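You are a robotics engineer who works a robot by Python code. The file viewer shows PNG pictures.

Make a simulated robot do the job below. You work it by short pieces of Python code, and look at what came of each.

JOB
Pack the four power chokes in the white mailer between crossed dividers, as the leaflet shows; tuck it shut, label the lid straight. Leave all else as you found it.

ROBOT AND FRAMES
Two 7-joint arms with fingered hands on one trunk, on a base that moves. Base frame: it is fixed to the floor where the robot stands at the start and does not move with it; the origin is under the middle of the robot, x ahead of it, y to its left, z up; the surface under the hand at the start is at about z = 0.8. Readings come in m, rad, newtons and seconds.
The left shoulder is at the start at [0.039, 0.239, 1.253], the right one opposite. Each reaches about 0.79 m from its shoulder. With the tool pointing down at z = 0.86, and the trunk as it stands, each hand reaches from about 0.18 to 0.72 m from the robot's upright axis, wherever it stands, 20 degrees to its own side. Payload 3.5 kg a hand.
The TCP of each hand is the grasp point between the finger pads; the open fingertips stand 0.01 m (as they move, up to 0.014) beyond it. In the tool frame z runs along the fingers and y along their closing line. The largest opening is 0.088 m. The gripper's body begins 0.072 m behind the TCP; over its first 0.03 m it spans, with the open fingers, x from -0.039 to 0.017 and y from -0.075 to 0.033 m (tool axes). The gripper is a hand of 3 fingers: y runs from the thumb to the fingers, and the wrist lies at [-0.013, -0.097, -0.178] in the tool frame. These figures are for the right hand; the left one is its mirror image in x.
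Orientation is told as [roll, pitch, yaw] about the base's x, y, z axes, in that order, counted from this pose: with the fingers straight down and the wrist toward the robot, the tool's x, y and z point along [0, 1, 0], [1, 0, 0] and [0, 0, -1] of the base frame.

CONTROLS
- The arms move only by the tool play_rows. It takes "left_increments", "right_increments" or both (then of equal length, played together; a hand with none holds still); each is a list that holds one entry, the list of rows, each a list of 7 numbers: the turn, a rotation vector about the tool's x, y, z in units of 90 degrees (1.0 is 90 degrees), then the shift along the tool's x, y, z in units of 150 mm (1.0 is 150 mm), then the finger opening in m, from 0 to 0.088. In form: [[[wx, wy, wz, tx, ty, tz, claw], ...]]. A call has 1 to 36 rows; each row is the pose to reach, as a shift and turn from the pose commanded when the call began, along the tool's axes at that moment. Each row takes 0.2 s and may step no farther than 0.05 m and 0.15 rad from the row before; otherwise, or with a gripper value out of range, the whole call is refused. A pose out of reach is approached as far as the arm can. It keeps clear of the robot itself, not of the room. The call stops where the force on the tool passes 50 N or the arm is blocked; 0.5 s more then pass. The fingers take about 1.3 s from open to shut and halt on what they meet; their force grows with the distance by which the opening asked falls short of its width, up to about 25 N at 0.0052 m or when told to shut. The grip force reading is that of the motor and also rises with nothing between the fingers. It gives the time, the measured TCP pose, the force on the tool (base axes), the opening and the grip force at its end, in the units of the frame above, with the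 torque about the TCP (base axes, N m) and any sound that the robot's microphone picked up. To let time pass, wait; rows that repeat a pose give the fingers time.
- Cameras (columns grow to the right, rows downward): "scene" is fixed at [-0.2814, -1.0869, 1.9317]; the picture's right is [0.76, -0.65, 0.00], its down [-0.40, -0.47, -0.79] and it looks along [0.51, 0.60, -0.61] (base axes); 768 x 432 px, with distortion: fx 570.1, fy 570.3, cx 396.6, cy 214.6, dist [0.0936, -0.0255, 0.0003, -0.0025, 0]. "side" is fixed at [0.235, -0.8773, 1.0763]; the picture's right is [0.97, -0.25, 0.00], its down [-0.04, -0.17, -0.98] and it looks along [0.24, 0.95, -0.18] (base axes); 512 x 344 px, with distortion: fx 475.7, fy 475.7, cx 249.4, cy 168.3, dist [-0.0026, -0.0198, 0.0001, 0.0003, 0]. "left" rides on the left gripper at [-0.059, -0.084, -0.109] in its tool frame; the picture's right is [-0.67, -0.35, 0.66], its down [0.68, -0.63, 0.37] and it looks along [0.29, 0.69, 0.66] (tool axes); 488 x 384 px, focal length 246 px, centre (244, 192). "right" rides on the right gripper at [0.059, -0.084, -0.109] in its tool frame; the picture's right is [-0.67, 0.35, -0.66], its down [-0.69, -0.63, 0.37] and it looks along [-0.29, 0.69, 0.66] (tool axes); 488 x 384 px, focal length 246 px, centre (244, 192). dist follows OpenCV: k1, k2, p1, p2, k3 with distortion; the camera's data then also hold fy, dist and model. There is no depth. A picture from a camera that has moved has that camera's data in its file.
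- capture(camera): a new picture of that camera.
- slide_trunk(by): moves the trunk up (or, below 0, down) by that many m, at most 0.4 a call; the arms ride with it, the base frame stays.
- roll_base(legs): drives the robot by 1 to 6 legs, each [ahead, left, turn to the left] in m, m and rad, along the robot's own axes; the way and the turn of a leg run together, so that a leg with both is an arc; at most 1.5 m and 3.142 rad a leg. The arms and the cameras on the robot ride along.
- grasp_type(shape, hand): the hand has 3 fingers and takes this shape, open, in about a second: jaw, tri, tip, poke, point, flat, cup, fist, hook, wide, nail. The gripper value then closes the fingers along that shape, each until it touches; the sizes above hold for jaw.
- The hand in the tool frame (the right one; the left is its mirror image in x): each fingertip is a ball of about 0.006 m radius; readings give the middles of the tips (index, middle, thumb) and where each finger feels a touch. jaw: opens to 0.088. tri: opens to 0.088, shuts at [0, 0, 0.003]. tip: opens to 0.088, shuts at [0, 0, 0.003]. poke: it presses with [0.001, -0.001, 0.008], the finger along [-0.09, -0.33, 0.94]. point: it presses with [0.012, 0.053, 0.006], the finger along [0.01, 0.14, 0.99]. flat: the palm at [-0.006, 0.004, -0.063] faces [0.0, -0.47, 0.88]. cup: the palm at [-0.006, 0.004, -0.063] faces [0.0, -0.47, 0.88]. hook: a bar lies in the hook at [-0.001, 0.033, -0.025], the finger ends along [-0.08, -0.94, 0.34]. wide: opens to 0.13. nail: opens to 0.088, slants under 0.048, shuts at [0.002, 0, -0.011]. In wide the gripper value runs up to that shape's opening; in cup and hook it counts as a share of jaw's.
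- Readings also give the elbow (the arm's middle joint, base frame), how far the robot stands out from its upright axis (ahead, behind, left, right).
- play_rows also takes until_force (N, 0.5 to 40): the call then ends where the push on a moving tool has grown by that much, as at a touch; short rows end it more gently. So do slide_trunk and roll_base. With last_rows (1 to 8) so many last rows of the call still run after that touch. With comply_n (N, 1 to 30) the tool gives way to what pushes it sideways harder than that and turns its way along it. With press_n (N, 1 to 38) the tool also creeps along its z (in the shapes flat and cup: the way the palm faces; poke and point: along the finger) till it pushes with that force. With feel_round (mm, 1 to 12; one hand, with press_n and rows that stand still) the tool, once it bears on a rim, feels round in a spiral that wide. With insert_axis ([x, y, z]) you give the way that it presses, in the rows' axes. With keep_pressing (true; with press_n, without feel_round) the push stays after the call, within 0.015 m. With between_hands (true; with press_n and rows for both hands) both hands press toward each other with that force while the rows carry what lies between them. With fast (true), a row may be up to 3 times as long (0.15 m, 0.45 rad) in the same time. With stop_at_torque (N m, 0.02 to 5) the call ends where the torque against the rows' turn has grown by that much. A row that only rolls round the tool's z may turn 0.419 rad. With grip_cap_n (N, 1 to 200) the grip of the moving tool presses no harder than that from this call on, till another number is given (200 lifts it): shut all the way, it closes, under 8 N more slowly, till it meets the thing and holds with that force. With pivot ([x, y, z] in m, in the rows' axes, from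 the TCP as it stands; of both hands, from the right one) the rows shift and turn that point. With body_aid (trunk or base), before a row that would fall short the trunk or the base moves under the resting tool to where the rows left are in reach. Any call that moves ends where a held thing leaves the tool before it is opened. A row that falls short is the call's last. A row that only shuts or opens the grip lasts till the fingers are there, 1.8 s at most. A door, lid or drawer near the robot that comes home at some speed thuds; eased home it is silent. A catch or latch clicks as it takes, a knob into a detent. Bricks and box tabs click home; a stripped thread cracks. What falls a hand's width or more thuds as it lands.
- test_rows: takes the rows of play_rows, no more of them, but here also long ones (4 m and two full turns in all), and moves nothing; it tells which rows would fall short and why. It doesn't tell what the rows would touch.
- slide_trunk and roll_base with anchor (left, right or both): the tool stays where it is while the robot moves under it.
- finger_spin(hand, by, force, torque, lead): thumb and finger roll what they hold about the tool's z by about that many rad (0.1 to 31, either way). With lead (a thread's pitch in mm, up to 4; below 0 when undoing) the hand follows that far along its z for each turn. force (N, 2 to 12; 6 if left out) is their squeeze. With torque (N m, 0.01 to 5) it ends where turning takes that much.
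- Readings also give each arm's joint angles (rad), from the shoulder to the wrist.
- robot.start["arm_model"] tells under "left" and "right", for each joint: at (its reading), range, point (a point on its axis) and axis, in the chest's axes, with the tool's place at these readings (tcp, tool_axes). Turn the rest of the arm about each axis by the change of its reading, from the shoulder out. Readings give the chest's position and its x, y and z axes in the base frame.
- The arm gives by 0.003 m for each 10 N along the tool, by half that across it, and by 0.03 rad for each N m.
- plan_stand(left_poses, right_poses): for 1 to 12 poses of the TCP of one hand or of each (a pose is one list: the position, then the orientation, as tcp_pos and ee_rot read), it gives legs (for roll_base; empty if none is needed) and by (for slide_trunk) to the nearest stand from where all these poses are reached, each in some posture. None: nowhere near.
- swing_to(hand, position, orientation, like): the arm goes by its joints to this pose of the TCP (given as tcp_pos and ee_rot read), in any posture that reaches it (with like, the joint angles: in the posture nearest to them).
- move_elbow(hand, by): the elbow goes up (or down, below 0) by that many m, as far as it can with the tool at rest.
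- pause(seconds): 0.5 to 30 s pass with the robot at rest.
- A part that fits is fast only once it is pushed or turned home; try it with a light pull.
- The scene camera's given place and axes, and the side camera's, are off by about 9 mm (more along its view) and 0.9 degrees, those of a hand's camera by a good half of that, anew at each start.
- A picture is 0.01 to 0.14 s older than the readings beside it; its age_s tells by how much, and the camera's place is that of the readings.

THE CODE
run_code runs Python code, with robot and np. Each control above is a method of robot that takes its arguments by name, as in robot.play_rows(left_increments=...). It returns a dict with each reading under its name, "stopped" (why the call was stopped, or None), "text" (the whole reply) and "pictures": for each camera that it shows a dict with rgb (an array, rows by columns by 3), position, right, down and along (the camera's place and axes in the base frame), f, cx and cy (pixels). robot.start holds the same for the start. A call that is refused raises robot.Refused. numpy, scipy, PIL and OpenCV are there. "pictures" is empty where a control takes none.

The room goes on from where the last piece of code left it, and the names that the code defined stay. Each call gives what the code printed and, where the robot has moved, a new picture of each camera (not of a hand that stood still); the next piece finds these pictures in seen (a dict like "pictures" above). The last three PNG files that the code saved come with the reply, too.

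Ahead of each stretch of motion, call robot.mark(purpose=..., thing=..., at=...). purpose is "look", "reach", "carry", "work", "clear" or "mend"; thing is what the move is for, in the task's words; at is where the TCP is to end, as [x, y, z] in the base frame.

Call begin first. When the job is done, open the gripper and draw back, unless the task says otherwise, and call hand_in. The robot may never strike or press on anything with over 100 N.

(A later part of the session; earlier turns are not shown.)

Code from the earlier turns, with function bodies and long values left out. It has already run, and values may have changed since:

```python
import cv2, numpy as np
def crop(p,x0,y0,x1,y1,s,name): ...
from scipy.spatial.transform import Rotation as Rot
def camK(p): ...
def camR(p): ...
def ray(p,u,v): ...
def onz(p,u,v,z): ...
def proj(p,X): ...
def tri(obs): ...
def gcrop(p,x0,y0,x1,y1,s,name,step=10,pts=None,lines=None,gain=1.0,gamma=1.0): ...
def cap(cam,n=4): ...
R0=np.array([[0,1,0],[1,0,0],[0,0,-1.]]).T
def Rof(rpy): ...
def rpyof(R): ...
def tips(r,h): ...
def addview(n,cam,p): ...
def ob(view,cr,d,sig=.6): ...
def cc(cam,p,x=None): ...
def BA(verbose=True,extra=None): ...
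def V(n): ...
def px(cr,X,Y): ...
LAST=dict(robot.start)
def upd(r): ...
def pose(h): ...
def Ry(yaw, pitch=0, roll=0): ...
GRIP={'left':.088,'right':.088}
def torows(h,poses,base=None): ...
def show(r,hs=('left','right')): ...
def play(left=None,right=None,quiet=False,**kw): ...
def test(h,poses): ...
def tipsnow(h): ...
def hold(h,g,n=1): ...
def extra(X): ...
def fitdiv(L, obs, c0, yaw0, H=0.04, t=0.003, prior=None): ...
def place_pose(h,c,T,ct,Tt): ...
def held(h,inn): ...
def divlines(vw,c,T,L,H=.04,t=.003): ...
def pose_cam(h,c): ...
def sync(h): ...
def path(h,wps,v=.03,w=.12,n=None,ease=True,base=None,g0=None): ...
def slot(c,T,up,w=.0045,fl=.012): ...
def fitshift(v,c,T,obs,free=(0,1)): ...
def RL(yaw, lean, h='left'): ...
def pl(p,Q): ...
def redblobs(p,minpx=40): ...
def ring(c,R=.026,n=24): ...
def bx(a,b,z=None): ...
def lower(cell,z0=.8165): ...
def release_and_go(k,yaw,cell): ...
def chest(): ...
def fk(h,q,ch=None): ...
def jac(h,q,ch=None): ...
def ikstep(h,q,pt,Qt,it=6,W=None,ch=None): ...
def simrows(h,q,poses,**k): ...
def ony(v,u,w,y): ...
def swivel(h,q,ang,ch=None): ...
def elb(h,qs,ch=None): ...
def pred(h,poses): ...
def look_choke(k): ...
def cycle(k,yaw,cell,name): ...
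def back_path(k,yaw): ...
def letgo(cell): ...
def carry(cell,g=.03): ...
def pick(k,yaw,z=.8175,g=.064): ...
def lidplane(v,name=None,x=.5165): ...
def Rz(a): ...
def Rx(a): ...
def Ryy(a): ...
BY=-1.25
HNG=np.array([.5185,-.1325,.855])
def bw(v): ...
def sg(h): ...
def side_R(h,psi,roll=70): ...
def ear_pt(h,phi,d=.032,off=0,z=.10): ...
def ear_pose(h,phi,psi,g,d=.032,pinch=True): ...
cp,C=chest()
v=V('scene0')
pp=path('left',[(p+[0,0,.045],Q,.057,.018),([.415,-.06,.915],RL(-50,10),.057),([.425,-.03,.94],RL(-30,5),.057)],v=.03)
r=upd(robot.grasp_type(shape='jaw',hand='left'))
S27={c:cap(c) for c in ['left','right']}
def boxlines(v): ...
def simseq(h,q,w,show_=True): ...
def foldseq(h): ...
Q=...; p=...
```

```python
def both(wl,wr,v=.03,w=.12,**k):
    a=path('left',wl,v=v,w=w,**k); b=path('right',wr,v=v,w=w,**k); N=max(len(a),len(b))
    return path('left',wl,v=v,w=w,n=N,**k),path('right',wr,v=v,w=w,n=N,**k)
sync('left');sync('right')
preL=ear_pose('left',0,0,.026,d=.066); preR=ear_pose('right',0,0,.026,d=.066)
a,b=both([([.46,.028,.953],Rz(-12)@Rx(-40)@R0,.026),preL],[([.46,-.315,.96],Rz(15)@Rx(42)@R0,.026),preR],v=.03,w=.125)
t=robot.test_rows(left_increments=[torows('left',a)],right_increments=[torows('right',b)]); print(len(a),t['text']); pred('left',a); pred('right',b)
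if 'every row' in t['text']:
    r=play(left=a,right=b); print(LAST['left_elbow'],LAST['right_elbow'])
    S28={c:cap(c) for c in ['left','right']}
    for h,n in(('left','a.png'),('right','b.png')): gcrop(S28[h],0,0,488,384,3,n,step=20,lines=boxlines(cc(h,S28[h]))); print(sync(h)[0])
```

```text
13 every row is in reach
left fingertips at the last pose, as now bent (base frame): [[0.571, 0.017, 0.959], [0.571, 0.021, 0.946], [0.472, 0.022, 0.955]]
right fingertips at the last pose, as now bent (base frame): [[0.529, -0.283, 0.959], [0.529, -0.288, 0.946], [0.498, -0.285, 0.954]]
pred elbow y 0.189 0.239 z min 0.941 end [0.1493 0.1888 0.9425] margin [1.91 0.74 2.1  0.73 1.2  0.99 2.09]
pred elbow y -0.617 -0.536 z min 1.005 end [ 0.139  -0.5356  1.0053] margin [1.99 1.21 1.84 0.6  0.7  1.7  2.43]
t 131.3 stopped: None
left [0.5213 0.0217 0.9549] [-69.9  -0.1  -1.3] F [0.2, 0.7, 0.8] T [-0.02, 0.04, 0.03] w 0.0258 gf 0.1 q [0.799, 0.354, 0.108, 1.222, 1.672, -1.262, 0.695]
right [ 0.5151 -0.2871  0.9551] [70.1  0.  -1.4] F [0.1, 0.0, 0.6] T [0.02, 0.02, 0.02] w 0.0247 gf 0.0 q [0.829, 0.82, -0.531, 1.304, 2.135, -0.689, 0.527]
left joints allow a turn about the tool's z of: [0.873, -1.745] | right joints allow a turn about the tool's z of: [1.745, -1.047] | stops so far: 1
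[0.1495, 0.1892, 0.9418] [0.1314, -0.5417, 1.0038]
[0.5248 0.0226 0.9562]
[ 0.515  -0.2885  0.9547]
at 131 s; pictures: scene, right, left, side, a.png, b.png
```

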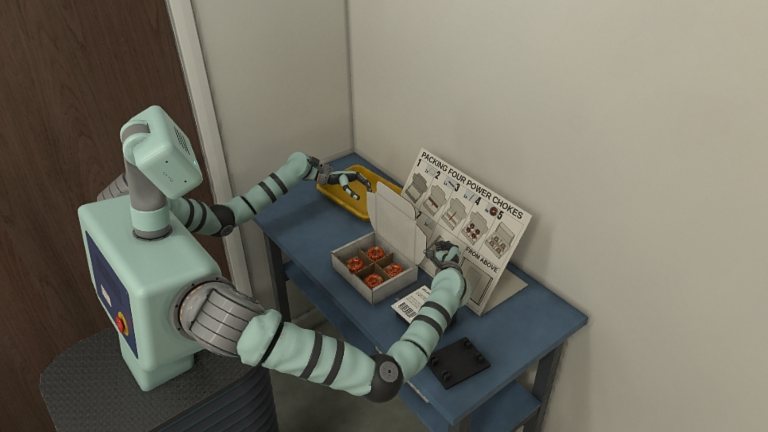

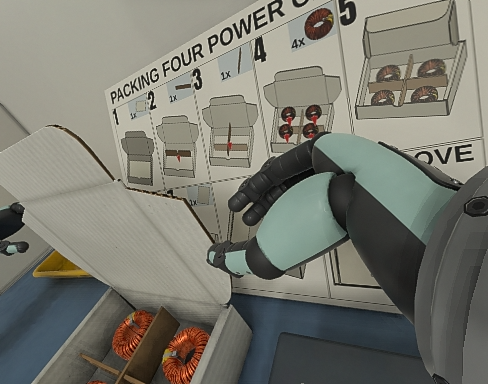

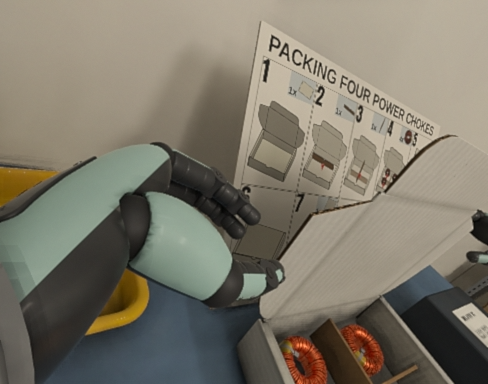

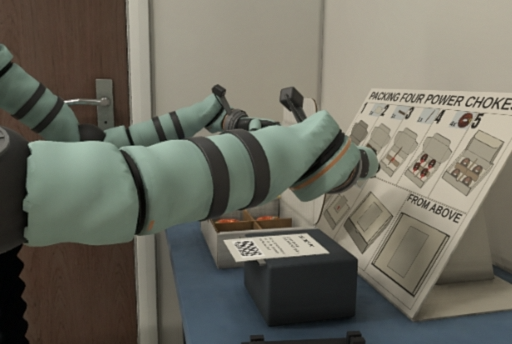

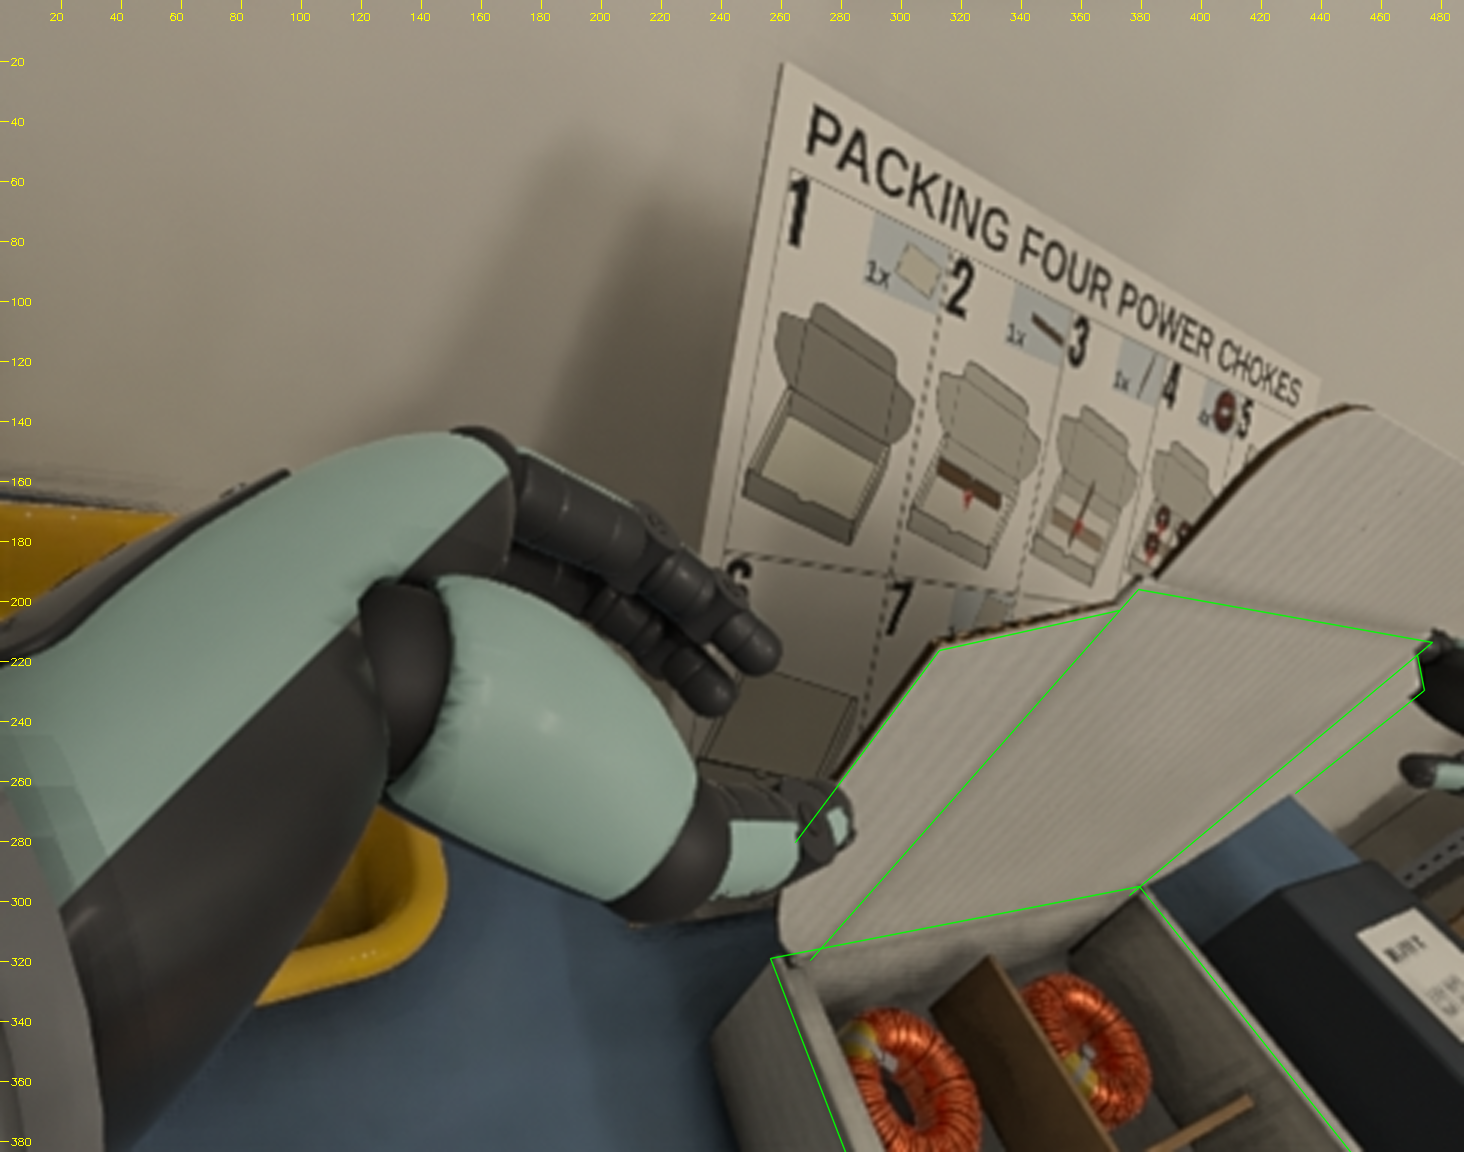

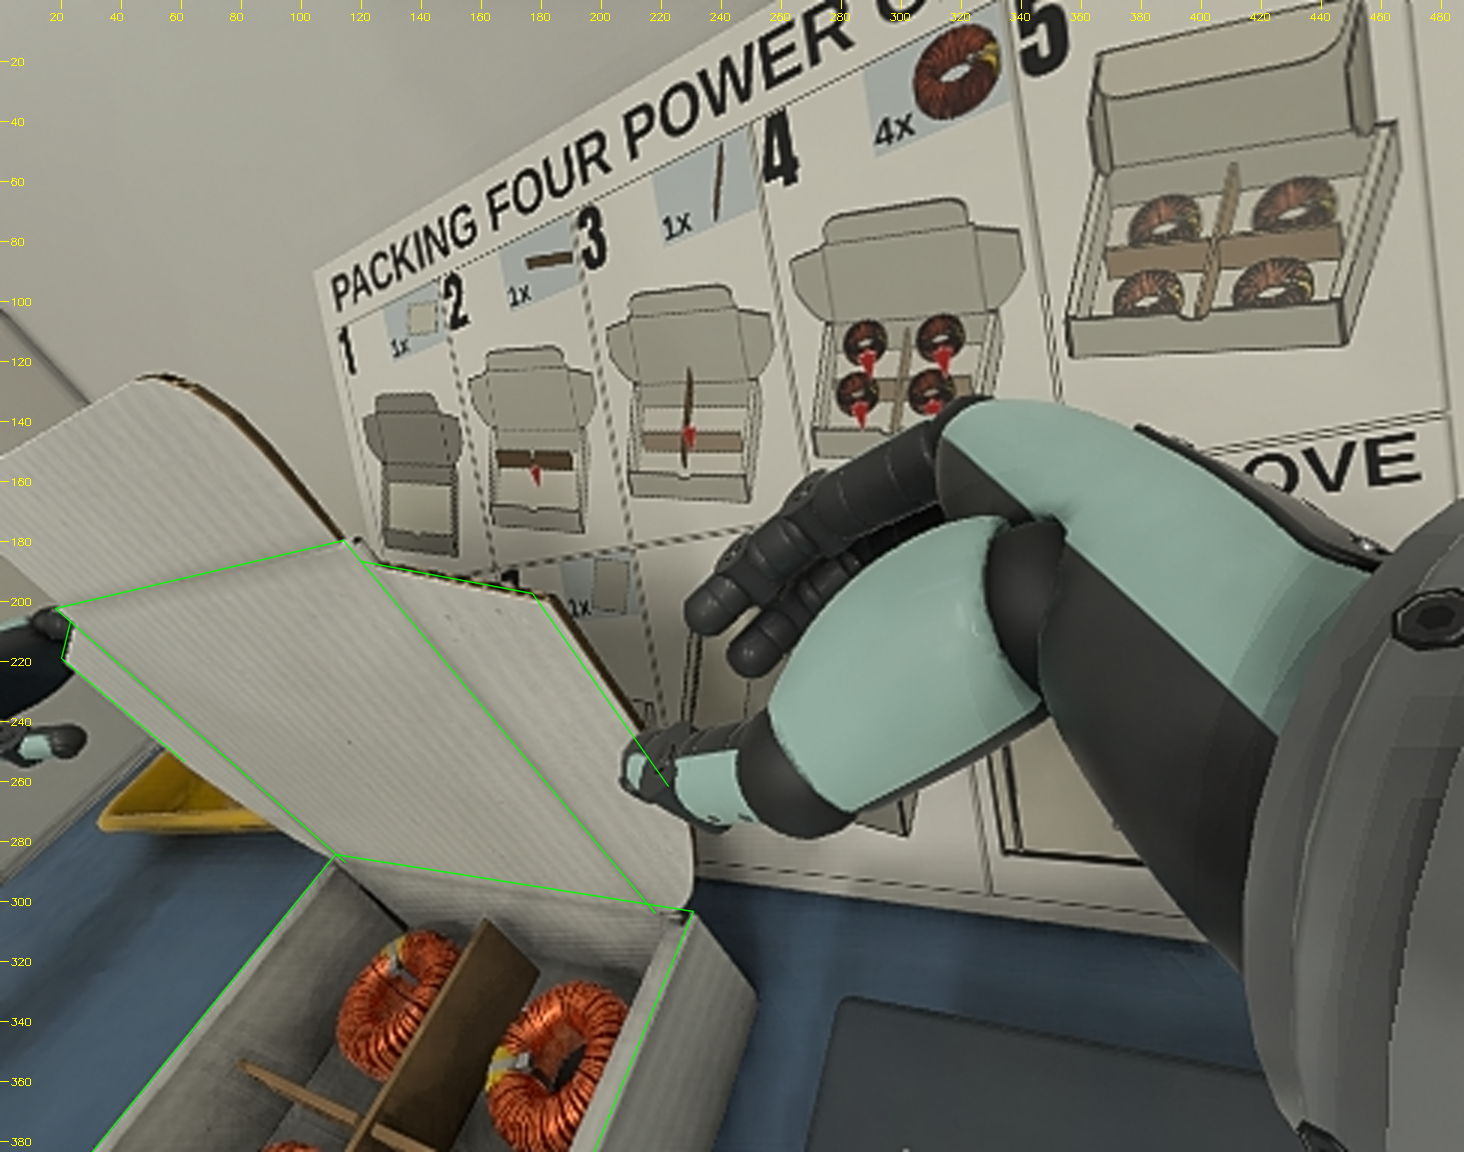

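```python
CMD={}
def fuse(h,cmd=None):
    pr=np.array(RAW[h+'_tcp_pos']); pc,Q=sync(h); L=[pr,pc]+([np.array(cmd)] if cmd is not None else [])
    LAST[h+'_tcp_pos']=np.mean(L,0); return pose(h)
RAW=dict(r)
_upd=upd
def upd(r):
    RAW.update({k:v for k,v in r.items() if k!='pictures'}); return _upd(r)
def setpose(h,p,Q): LAST[h+'_tcp_pos']=np.array(p); LAST[h+'_ee_rot']=rpyof(Q)
def play2(left=None,right=None,**kw):
    r=play(left=left,right=right,**kw)
    for h,x in(('left',left),('right',right)):
        if x is not None:
            fuse(h,x[-1][0] if (r['stopped'] is None and 'short' not in r['text'] and 'press_n' not in kw) else None)
    return r
fuse('left',preL[0]);fuse('right',preR[0])
a,b=both([ear_pose('left',0,0,.026)],[ear_pose('right',0,0,.026)],v=.012)
r=play2(left=a,right=b,until_force=4)
if r['stopped'] is None:
    r=play(left=hold('left',0),right=hold('right',0),grip_cap_n=10)
    setpose('left',*a[-1][:2]);setpose('right',*b[-1][:2])
    robot.mark(purpose="work",thing="ears of the mailer's lid",at=list(map(float,ear_pose('right',125,45,.016,pinch=False)[0])))
    ts=[.04,.12,.22,.33,.44,.55,.66,.77,.87,.95,1]
    a=[ear_pose('left',60*t,50*t,0) for t in ts]; b=[ear_pose('right',60*t,50*t,0) for t in ts]
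    t=robot.test_rows(left_increments=[torows('left',a)],right_increments=[torows('right',b)]); print(t['text'])
    if 'every row' in t['text']:
        r=play2(left=a,right=b); print(LAST['left_elbow'],LAST['right_elbow'])
S29={c:cap(c) for c in ['left','right','scene']}
def lidlines(v,al=0,eL=0,eR=0,fl=0,body=True):
    Rl=Ryy(-al); o=[]
    if body: o+=[[bw([x,y,-.001]) for x,y in[(0.0015,.1),(-.1555,.1),(-.1555,-.1),(0.0015,-.1),(0.0015,.1)]]]
    o+=[[bw(Rl@[0,y,z]) for y,z in[(.087,0),(.087,.15),(-.087,.15),(-.087,0)]]]
    for s,e in((1,eL),(-1,eR)):
        f=np.radians(e); o+=[[bw(Rl@[-d*np.sin(f),s*(.087+d*np.cos(f)),z]) for d,z in[(0,.144),(.0445,.129),(.0445,.067),(.036,.045),(.025,.023),(.013,.008),(.002,.002)]]]
    f=np.radians(fl); o+=[[bw(Rl@[-d*np.sin(f),y,.15+d*np.cos(f)]) for y,d in[(.082,0),(.082,.027),(.076,.041),(.062,.047),(-.062,.047),(-.076,.041),(-.082,.027),(-.082,0)]]]
    return [proj(v,np.array(l)) for l in o]
for h,n in(('left','a.png'),('right','b.png')): gcrop(S29[h],0,0,488,384,3,n,step=20,lines=lidlines(cc(h,S29[h]),0,60,60))
gcrop(S29['scene'],310,150,460,320,7,'c.png')
```

```text
t 133.1 stopped: None
left [ 0.5216 -0.0122  0.9562] [-69.9  -0.1  -1.3] F [0.0, -1.0, 0.7] T [0.01, -0.01, 0.0] w 0.0258 gf 0.1 q [0.805, 0.291, 0.089, 1.251, 1.587, -1.229, 0.726]
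right [ 0.5163 -0.2547  0.9565] [70.1  0.  -1.4] F [-0.2, -0.2, -0.7] T [-0.01, 0.01, -0.01] w 0.0247 gf 0.0 q [0.867, 0.791, -0.599, 1.332, 2.037, -0.609, 0.6]
left joints allow a turn about the tool's z of: [0.873, -1.745] | right joints allow a turn about the tool's z of: [1.745, -1.047] | stops so far: 1
t 135.4 stopped: None
left [ 0.5215 -0.0123  0.9565] [-69.9  -0.1  -1.3] F [-1.1, -1.2, 0.0] T [0.01, 0.0, -0.01] w 0.0 gf 10.3 q [0.805, 0.291, 0.089, 1.251, 1.587, -1.227, 0.726]
right [ 0.5164 -0.2544  0.9566] [70.1  0.  -1.4] F [0.6, 0.3, -0.7] T [0.02, 0.01, -0.01] w 0.0 gf 9.8 q [0.867, 0.791, -0.599, 1.332, 2.037, -0.607, 0.6]
left_mean force: [-0.41, -0.07, 0.18] | left_touch: [[-0.0047, -0.0008, 0.0028], [0.0099, -0.0002, 0.0015], [0.0006, -0.0026, 0.0029]] | right_mean force: [0.36, 0.25, 0.03] | right_touch: [[0.0053, -0.0024, 0.0033], [-0.0088, -0.0022, 0.0035], [0.0005, -0.0043, 0.0029]] | left joints allow a turn about the tool's z of: [0.873, -1.745] | right joints allow a turn about the tool's z of: [1.745, -1.047] | stops so far: 1
every row is in reach
left fingertips at the last pose, as now bent (base frame): [[0.496, -0.029, 0.958], [0.493, -0.023, 0.946], [0.487, -0.034, 0.955]]
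right fingertips at the last pose, as now bent (base frame): [[0.49, -0.236, 0.96], [0.487, -0.24, 0.947], [0.482, -0.228, 0.955]]
t 138.2 stopped: None
left [ 0.4902 -0.025   0.9566] [-70.1   0.1  49.4] F [1.1, 5.4, -0.4] T [-0.01, 0.01, 0.04] w 0.0 gf 9.7 q [0.492, -0.012, -0.164, 1.845, -0.016, -1.075, 1.963]
right [ 0.4848 -0.2405  0.9572] [ 70.4  -0.2 -51.3] F [2.0, -5.1, 0.3] T [0.02, -0.01, -0.09] w 0.0 gf 10.0 q [0.513, 0.22, -0.305, 1.888, 0.017, -1.175, 2.264]
left_touch: [[-0.0046, 0.0008, 0.0041], [0.009, -0.0009, 0.0025], [0.0007, -0.0031, 0.0021]] | right_touch: [[0.0054, -0.0007, 0.004], [-0.0091, -0.0008, 0.0034], [-0.0005, -0.0037, 0.0019]] | left joints allow a turn about the tool's z of: [5.411, -0.349] | right joints allow a turn about the tool's z of: [0.873, -1.047] | stops so far: 1
[0.0544, 0.0957, 0.8697] [0.0643, -0.4048, 0.879]
at 138 s; pictures: scene, right, left, side, a.png, b.png, c.png
```

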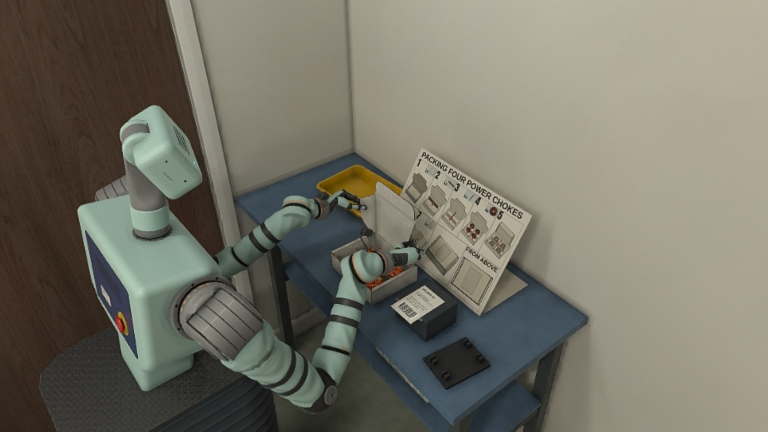

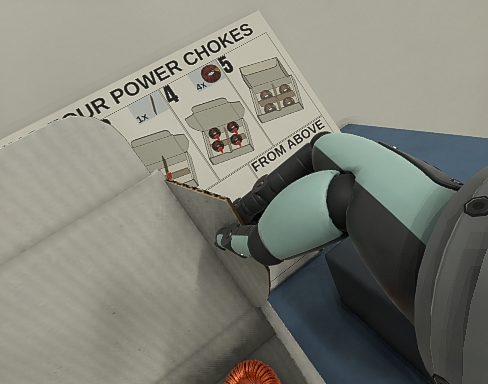

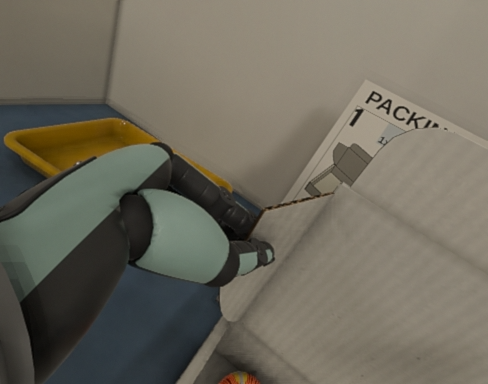

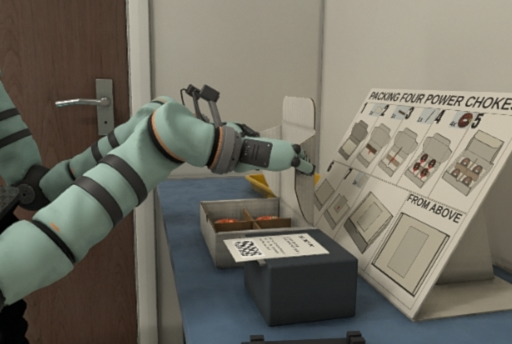

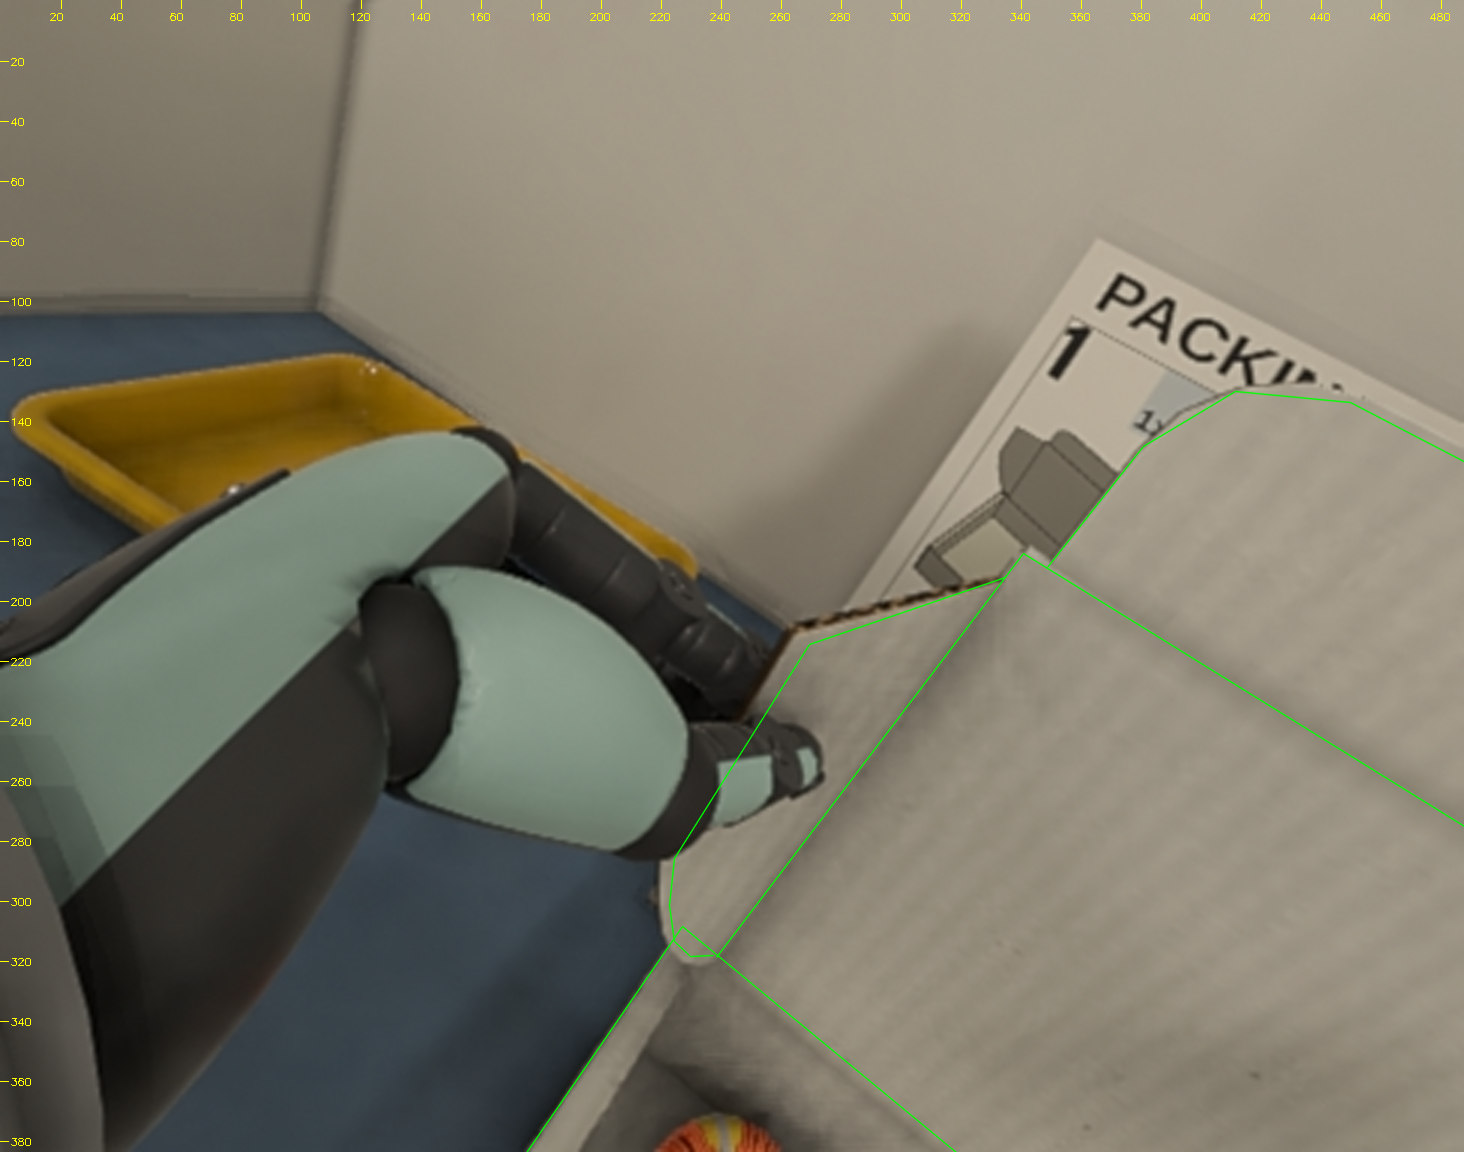

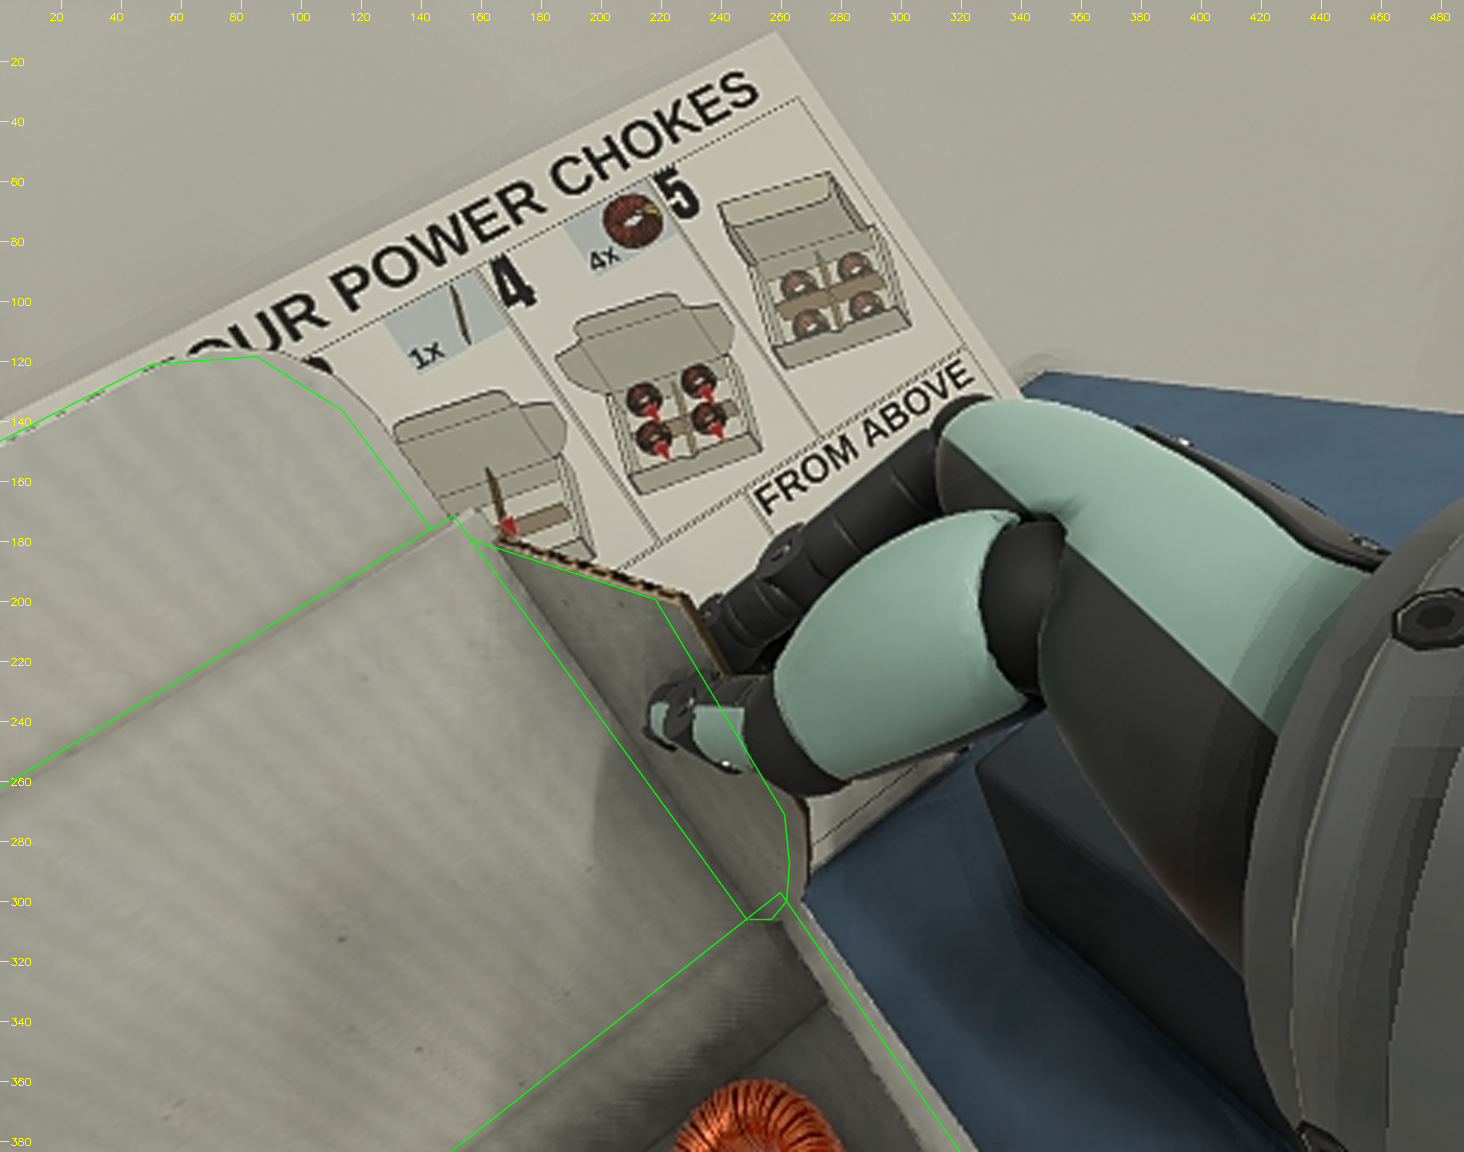

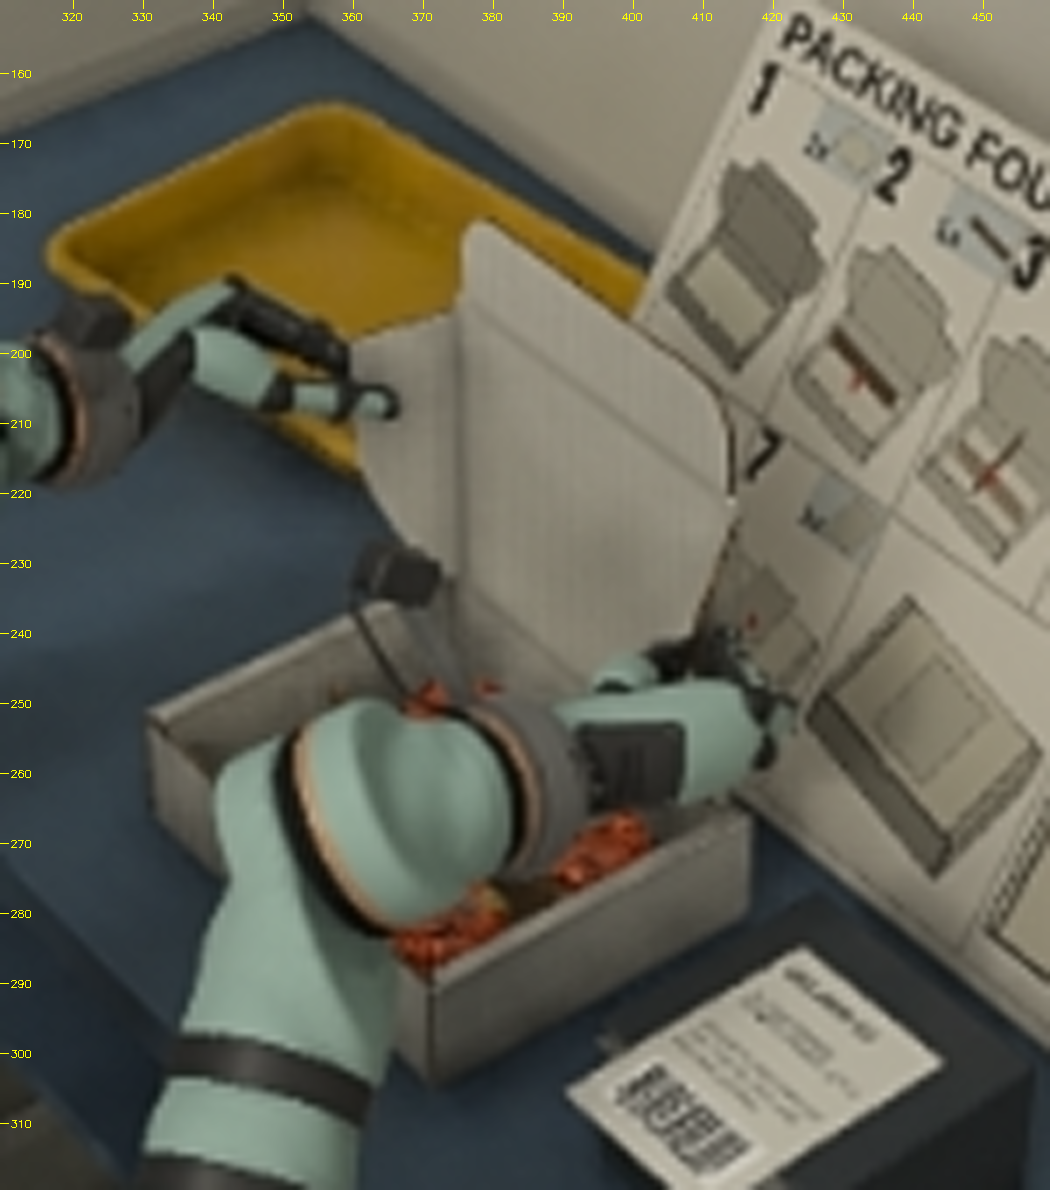

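```python
r=play(left=hold('left',.036),right=hold('right',.036))
S30={c:cap(c) for c in ['left','right']}
for h,n,cr in(('left','a.png',(160,120,420,384)),('right','b.png',(110,110,370,374))):
    v=cc(h,S30[h]); L=[]
    for e in(20,30,40,50): L+=lidlines(v,0,e,e)[2:4]
    gcrop(S30[h],*cr,5,n,step=20,lines=L+lidlines(v)[:2])
print(LAST['left_fingertips'],LAST['right_fingertips'])
```

```text
t 139.7 stopped: None
left [ 0.4891 -0.0267  0.9553] [-70.1  -0.1  49. ] F [-0.1, 0.2, 0.1] T [0.02, 0.02, 0.01] w 0.0362 gf 0.0 q [0.496, -0.01, -0.166, 1.84, -0.012, -1.072, 1.96]
right [ 0.4854 -0.2364  0.9571] [ 70.1  -0.1 -50.9] F [-0.2, 1.4, -0.4] T [0.03, 0.0, -0.01] w 0.0374 gf 0.1 q [0.517, 0.216, -0.305, 1.885, 0.023, -1.175, 2.258]
left_mean force: [0.29, 2.38, -0.69] | right_mean force: [0.39, -2.78, -0.74] | left joints allow a turn about the tool's z of: [5.411, -0.349] | right joints allow a turn about the tool's z of: [0.873, -1.047] | stops so far: 1
[[-0.0056, 0.0245, 0.0027], [0.0081, 0.0247, 0.0034], [0.0006, -0.0249, 0.0022]] [[0.0046, 0.0236, 0.0031], [-0.0089, 0.0244, 0.0025], [0.0, -0.0246, 0.0025]]
at 140 s; pictures: scene, right, left, side, a.png, b.png
```

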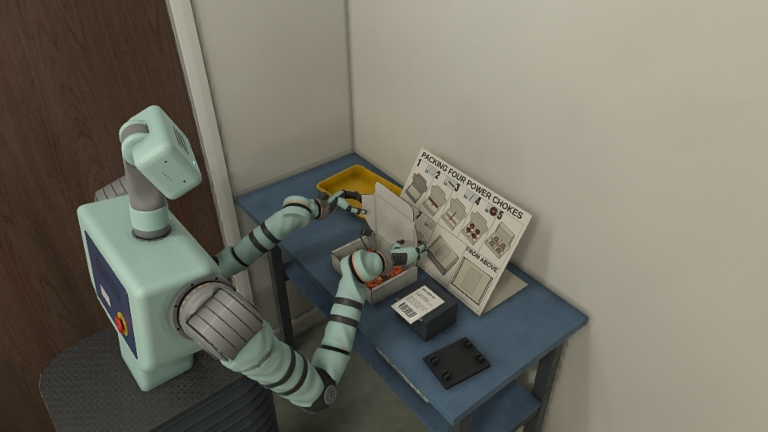

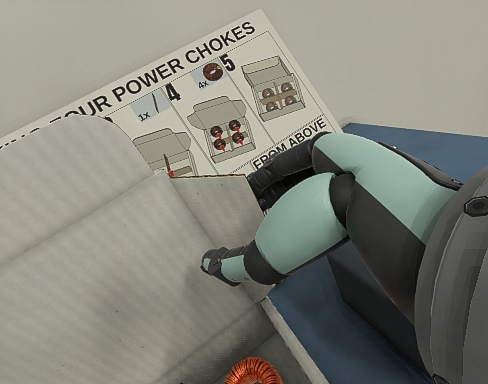

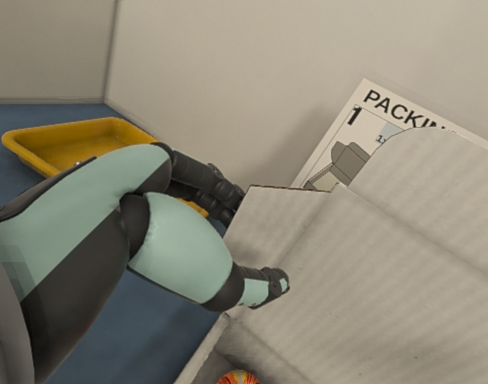

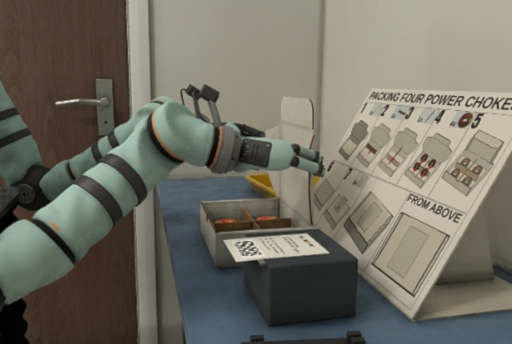

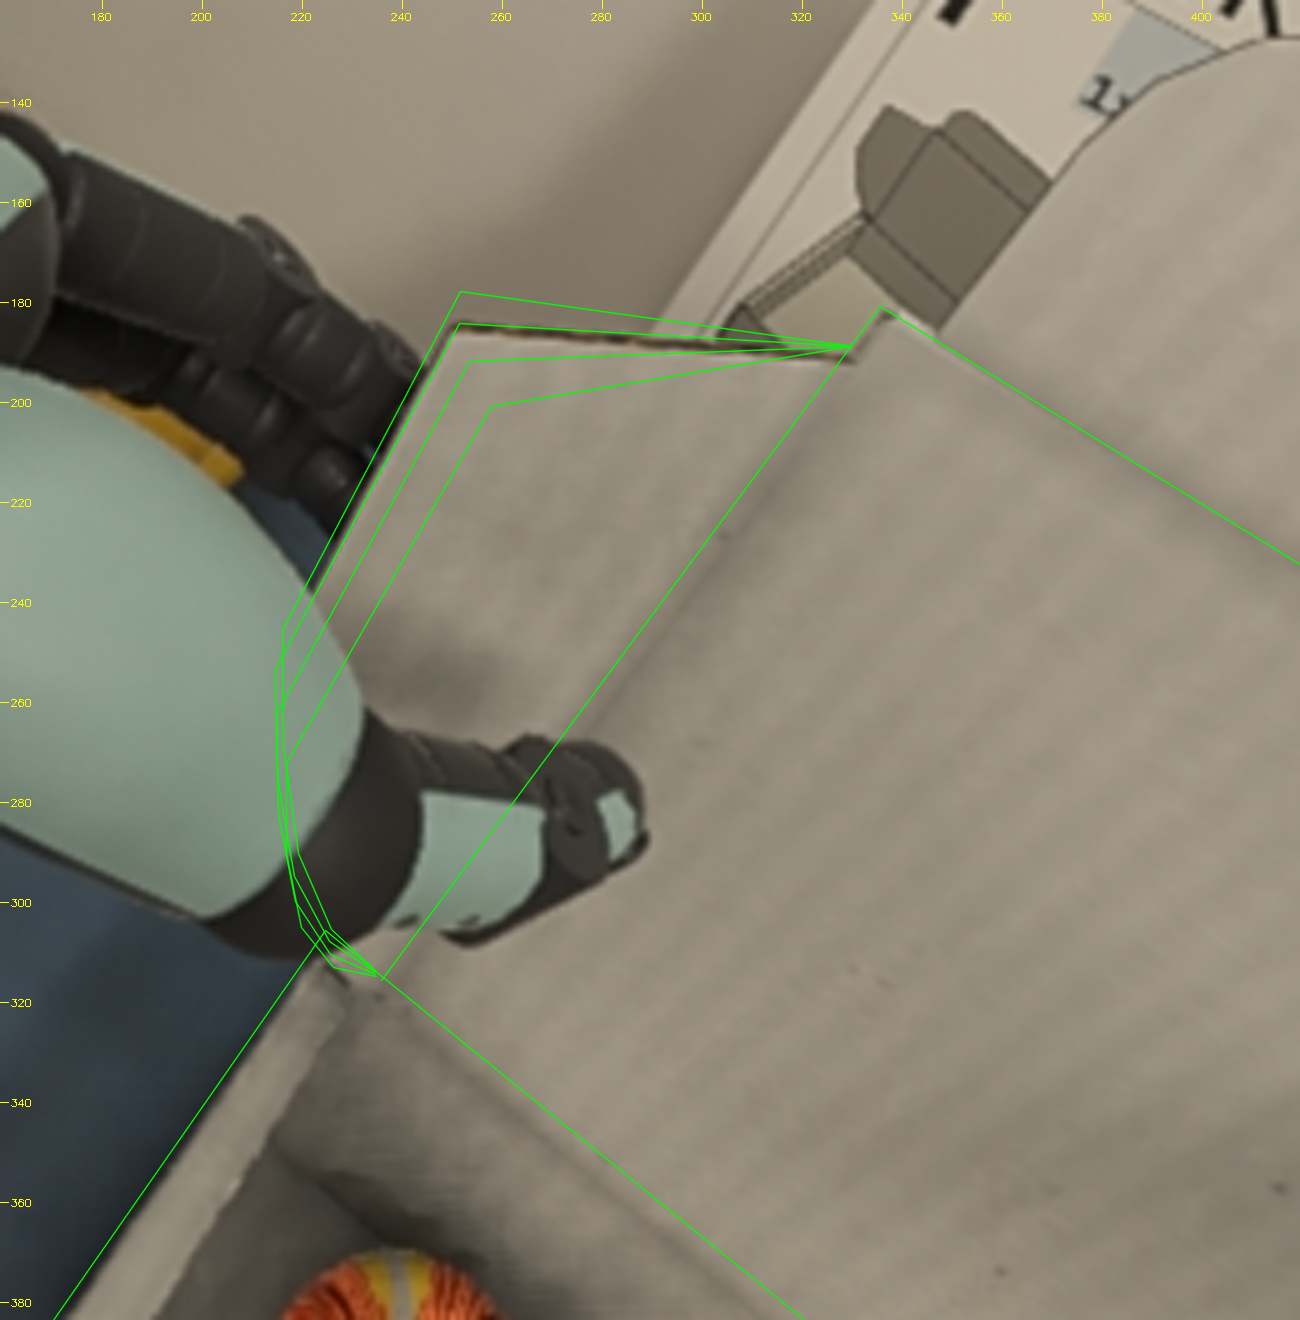

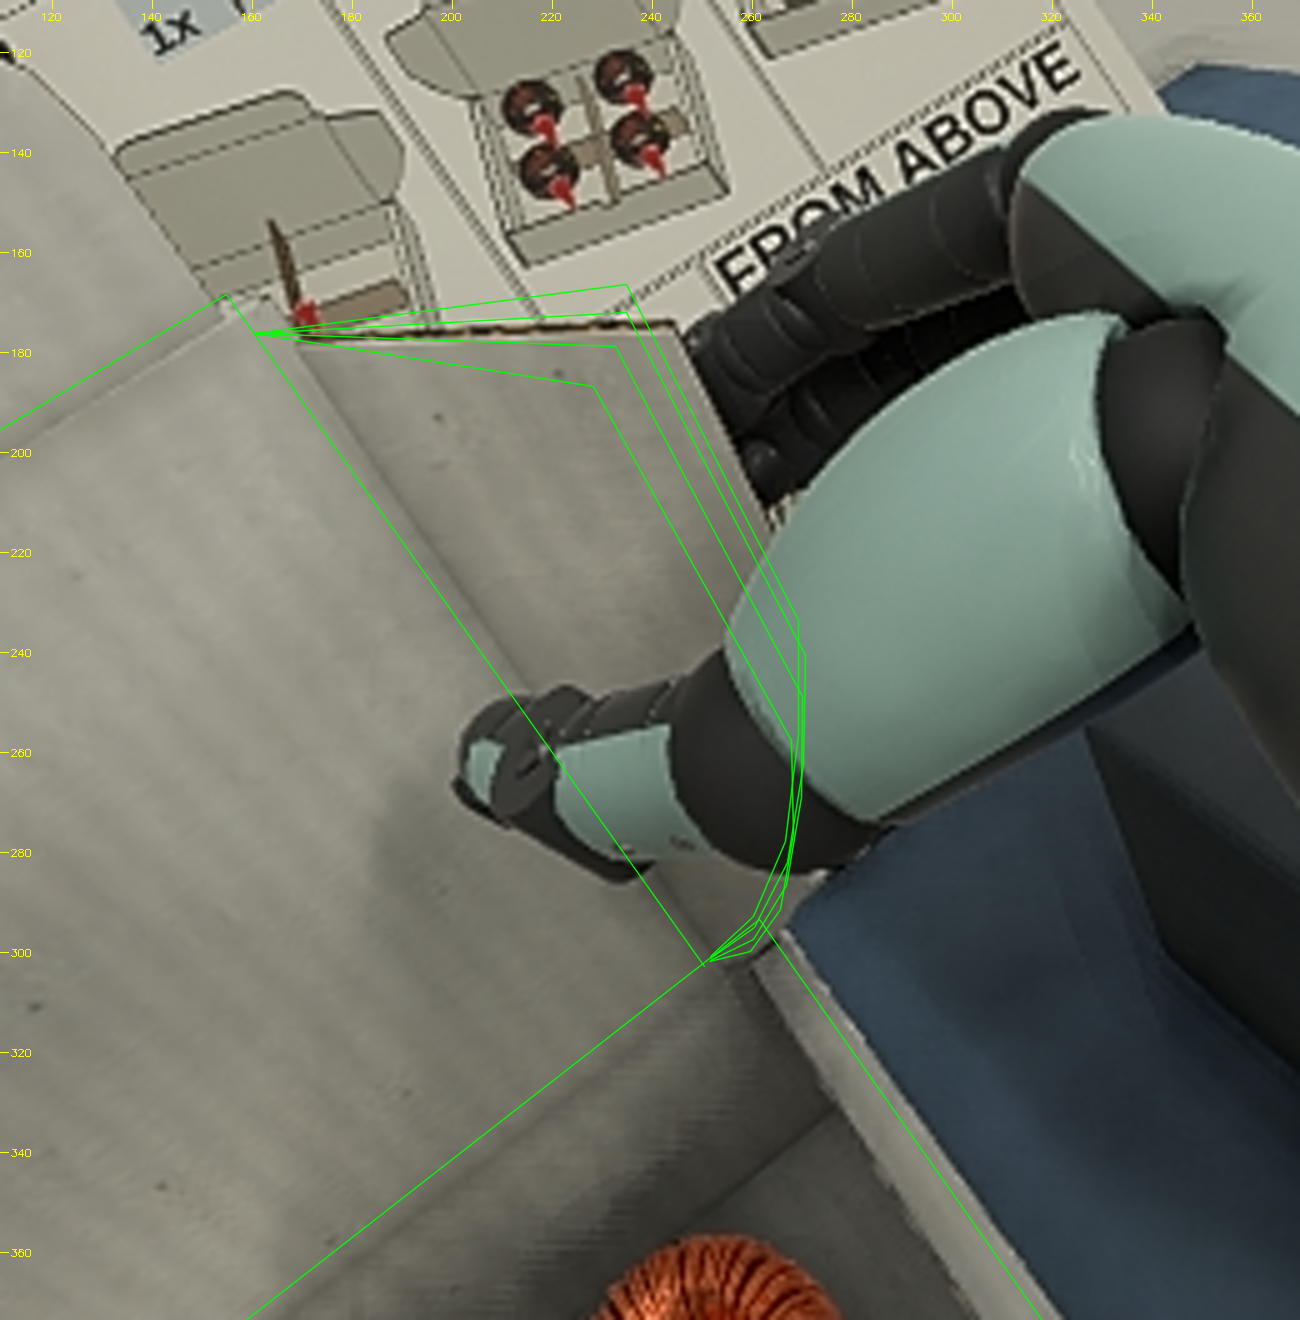

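```python
fuse('left',a[-1][0]);fuse('right',b[-1][0])
CW={'left':.0875,'right':.0895}
def ear_pt(h,phi,d=.032,off=0,z=.10,al=0):
    f=np.radians(phi); s=sg(h)
    e=np.array([-np.sin(f),s*np.cos(f),0]); n=np.array([np.cos(f),s*np.sin(f),0])
    return bw(Ryy(-al)@(np.array([0,s*CW[h],z])+d*e+off*n))
def push_pose(h,phi,psi,d,g=.036,al=0):
    Q=side_R(h,psi); return ear_pt(h,phi,d,.0075,al=al)-Q@np.array([-sg(h)*.003,g/2+.0062,.003]),Q,g
for h in('left','right'): print(pose(h)[0],push_pose(h,30,50,.037)[0])
seq=[(38,50,.036),(48,49,.035),(58,48,.034),(68,47,.033),(78,46,.032),(86,45,.031),(90,45,.0305)]
a=[push_pose('left',*s) for s in seq]; b=[push_pose('right',*s) for s in seq]
r=play2(left=a,right=b)
S31={c:cap(c) for c in ['left','right','side']}
for h,n,cr in(('left','a.png',(160,120,420,384)),('right','b.png',(110,110,370,374))):
    v=cc(h,S31[h]); gcrop(S31[h],*cr,4,n,step=20,lines=lidlines(v,0,90,90))
gcrop(S31['side'],220,80,350,260,6,'c.png',lines=lidlines(cc('side',S31['side']),0,90,90))
```

```text
[ 0.4902 -0.0262  0.956 ] [ 0.4903 -0.0246  0.9532]
[ 0.4857 -0.2373  0.9567] [ 0.4856 -0.241   0.9532]
t 141.6 stopped: None
left [ 0.4706 -0.0519  0.9533] [-69.8  -0.2  43.8] F [1.1, 3.1, 0.7] T [0.03, -0.02, 0.04] w 0.0357 gf 0.1 q [0.515, 0.187, -0.36, 1.89, 0.065, -1.131, 2.18]
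right [ 0.4653 -0.2144  0.9524] [ 69.8  -0.1 -46.6] F [1.2, -3.2, 0.2] T [-0.03, -0.03, -0.03] w 0.0371 gf 0.0 q [0.49, 0.239, -0.363, 1.932, 0.058, -1.168, 2.25]
left_touch: [-, [0.0095, 0.021, 0.0025], -] | right_touch: [-, [-0.01, 0.0208, 0.0032], -] | left joints allow a turn about the tool's z of: [5.411, -0.698] | right joints allow a turn about the tool's z of: [0.698, -5.411] | stops so far: 1
at 142 s; pictures: scene, right, left, side, a.png, b.png, c.png
```

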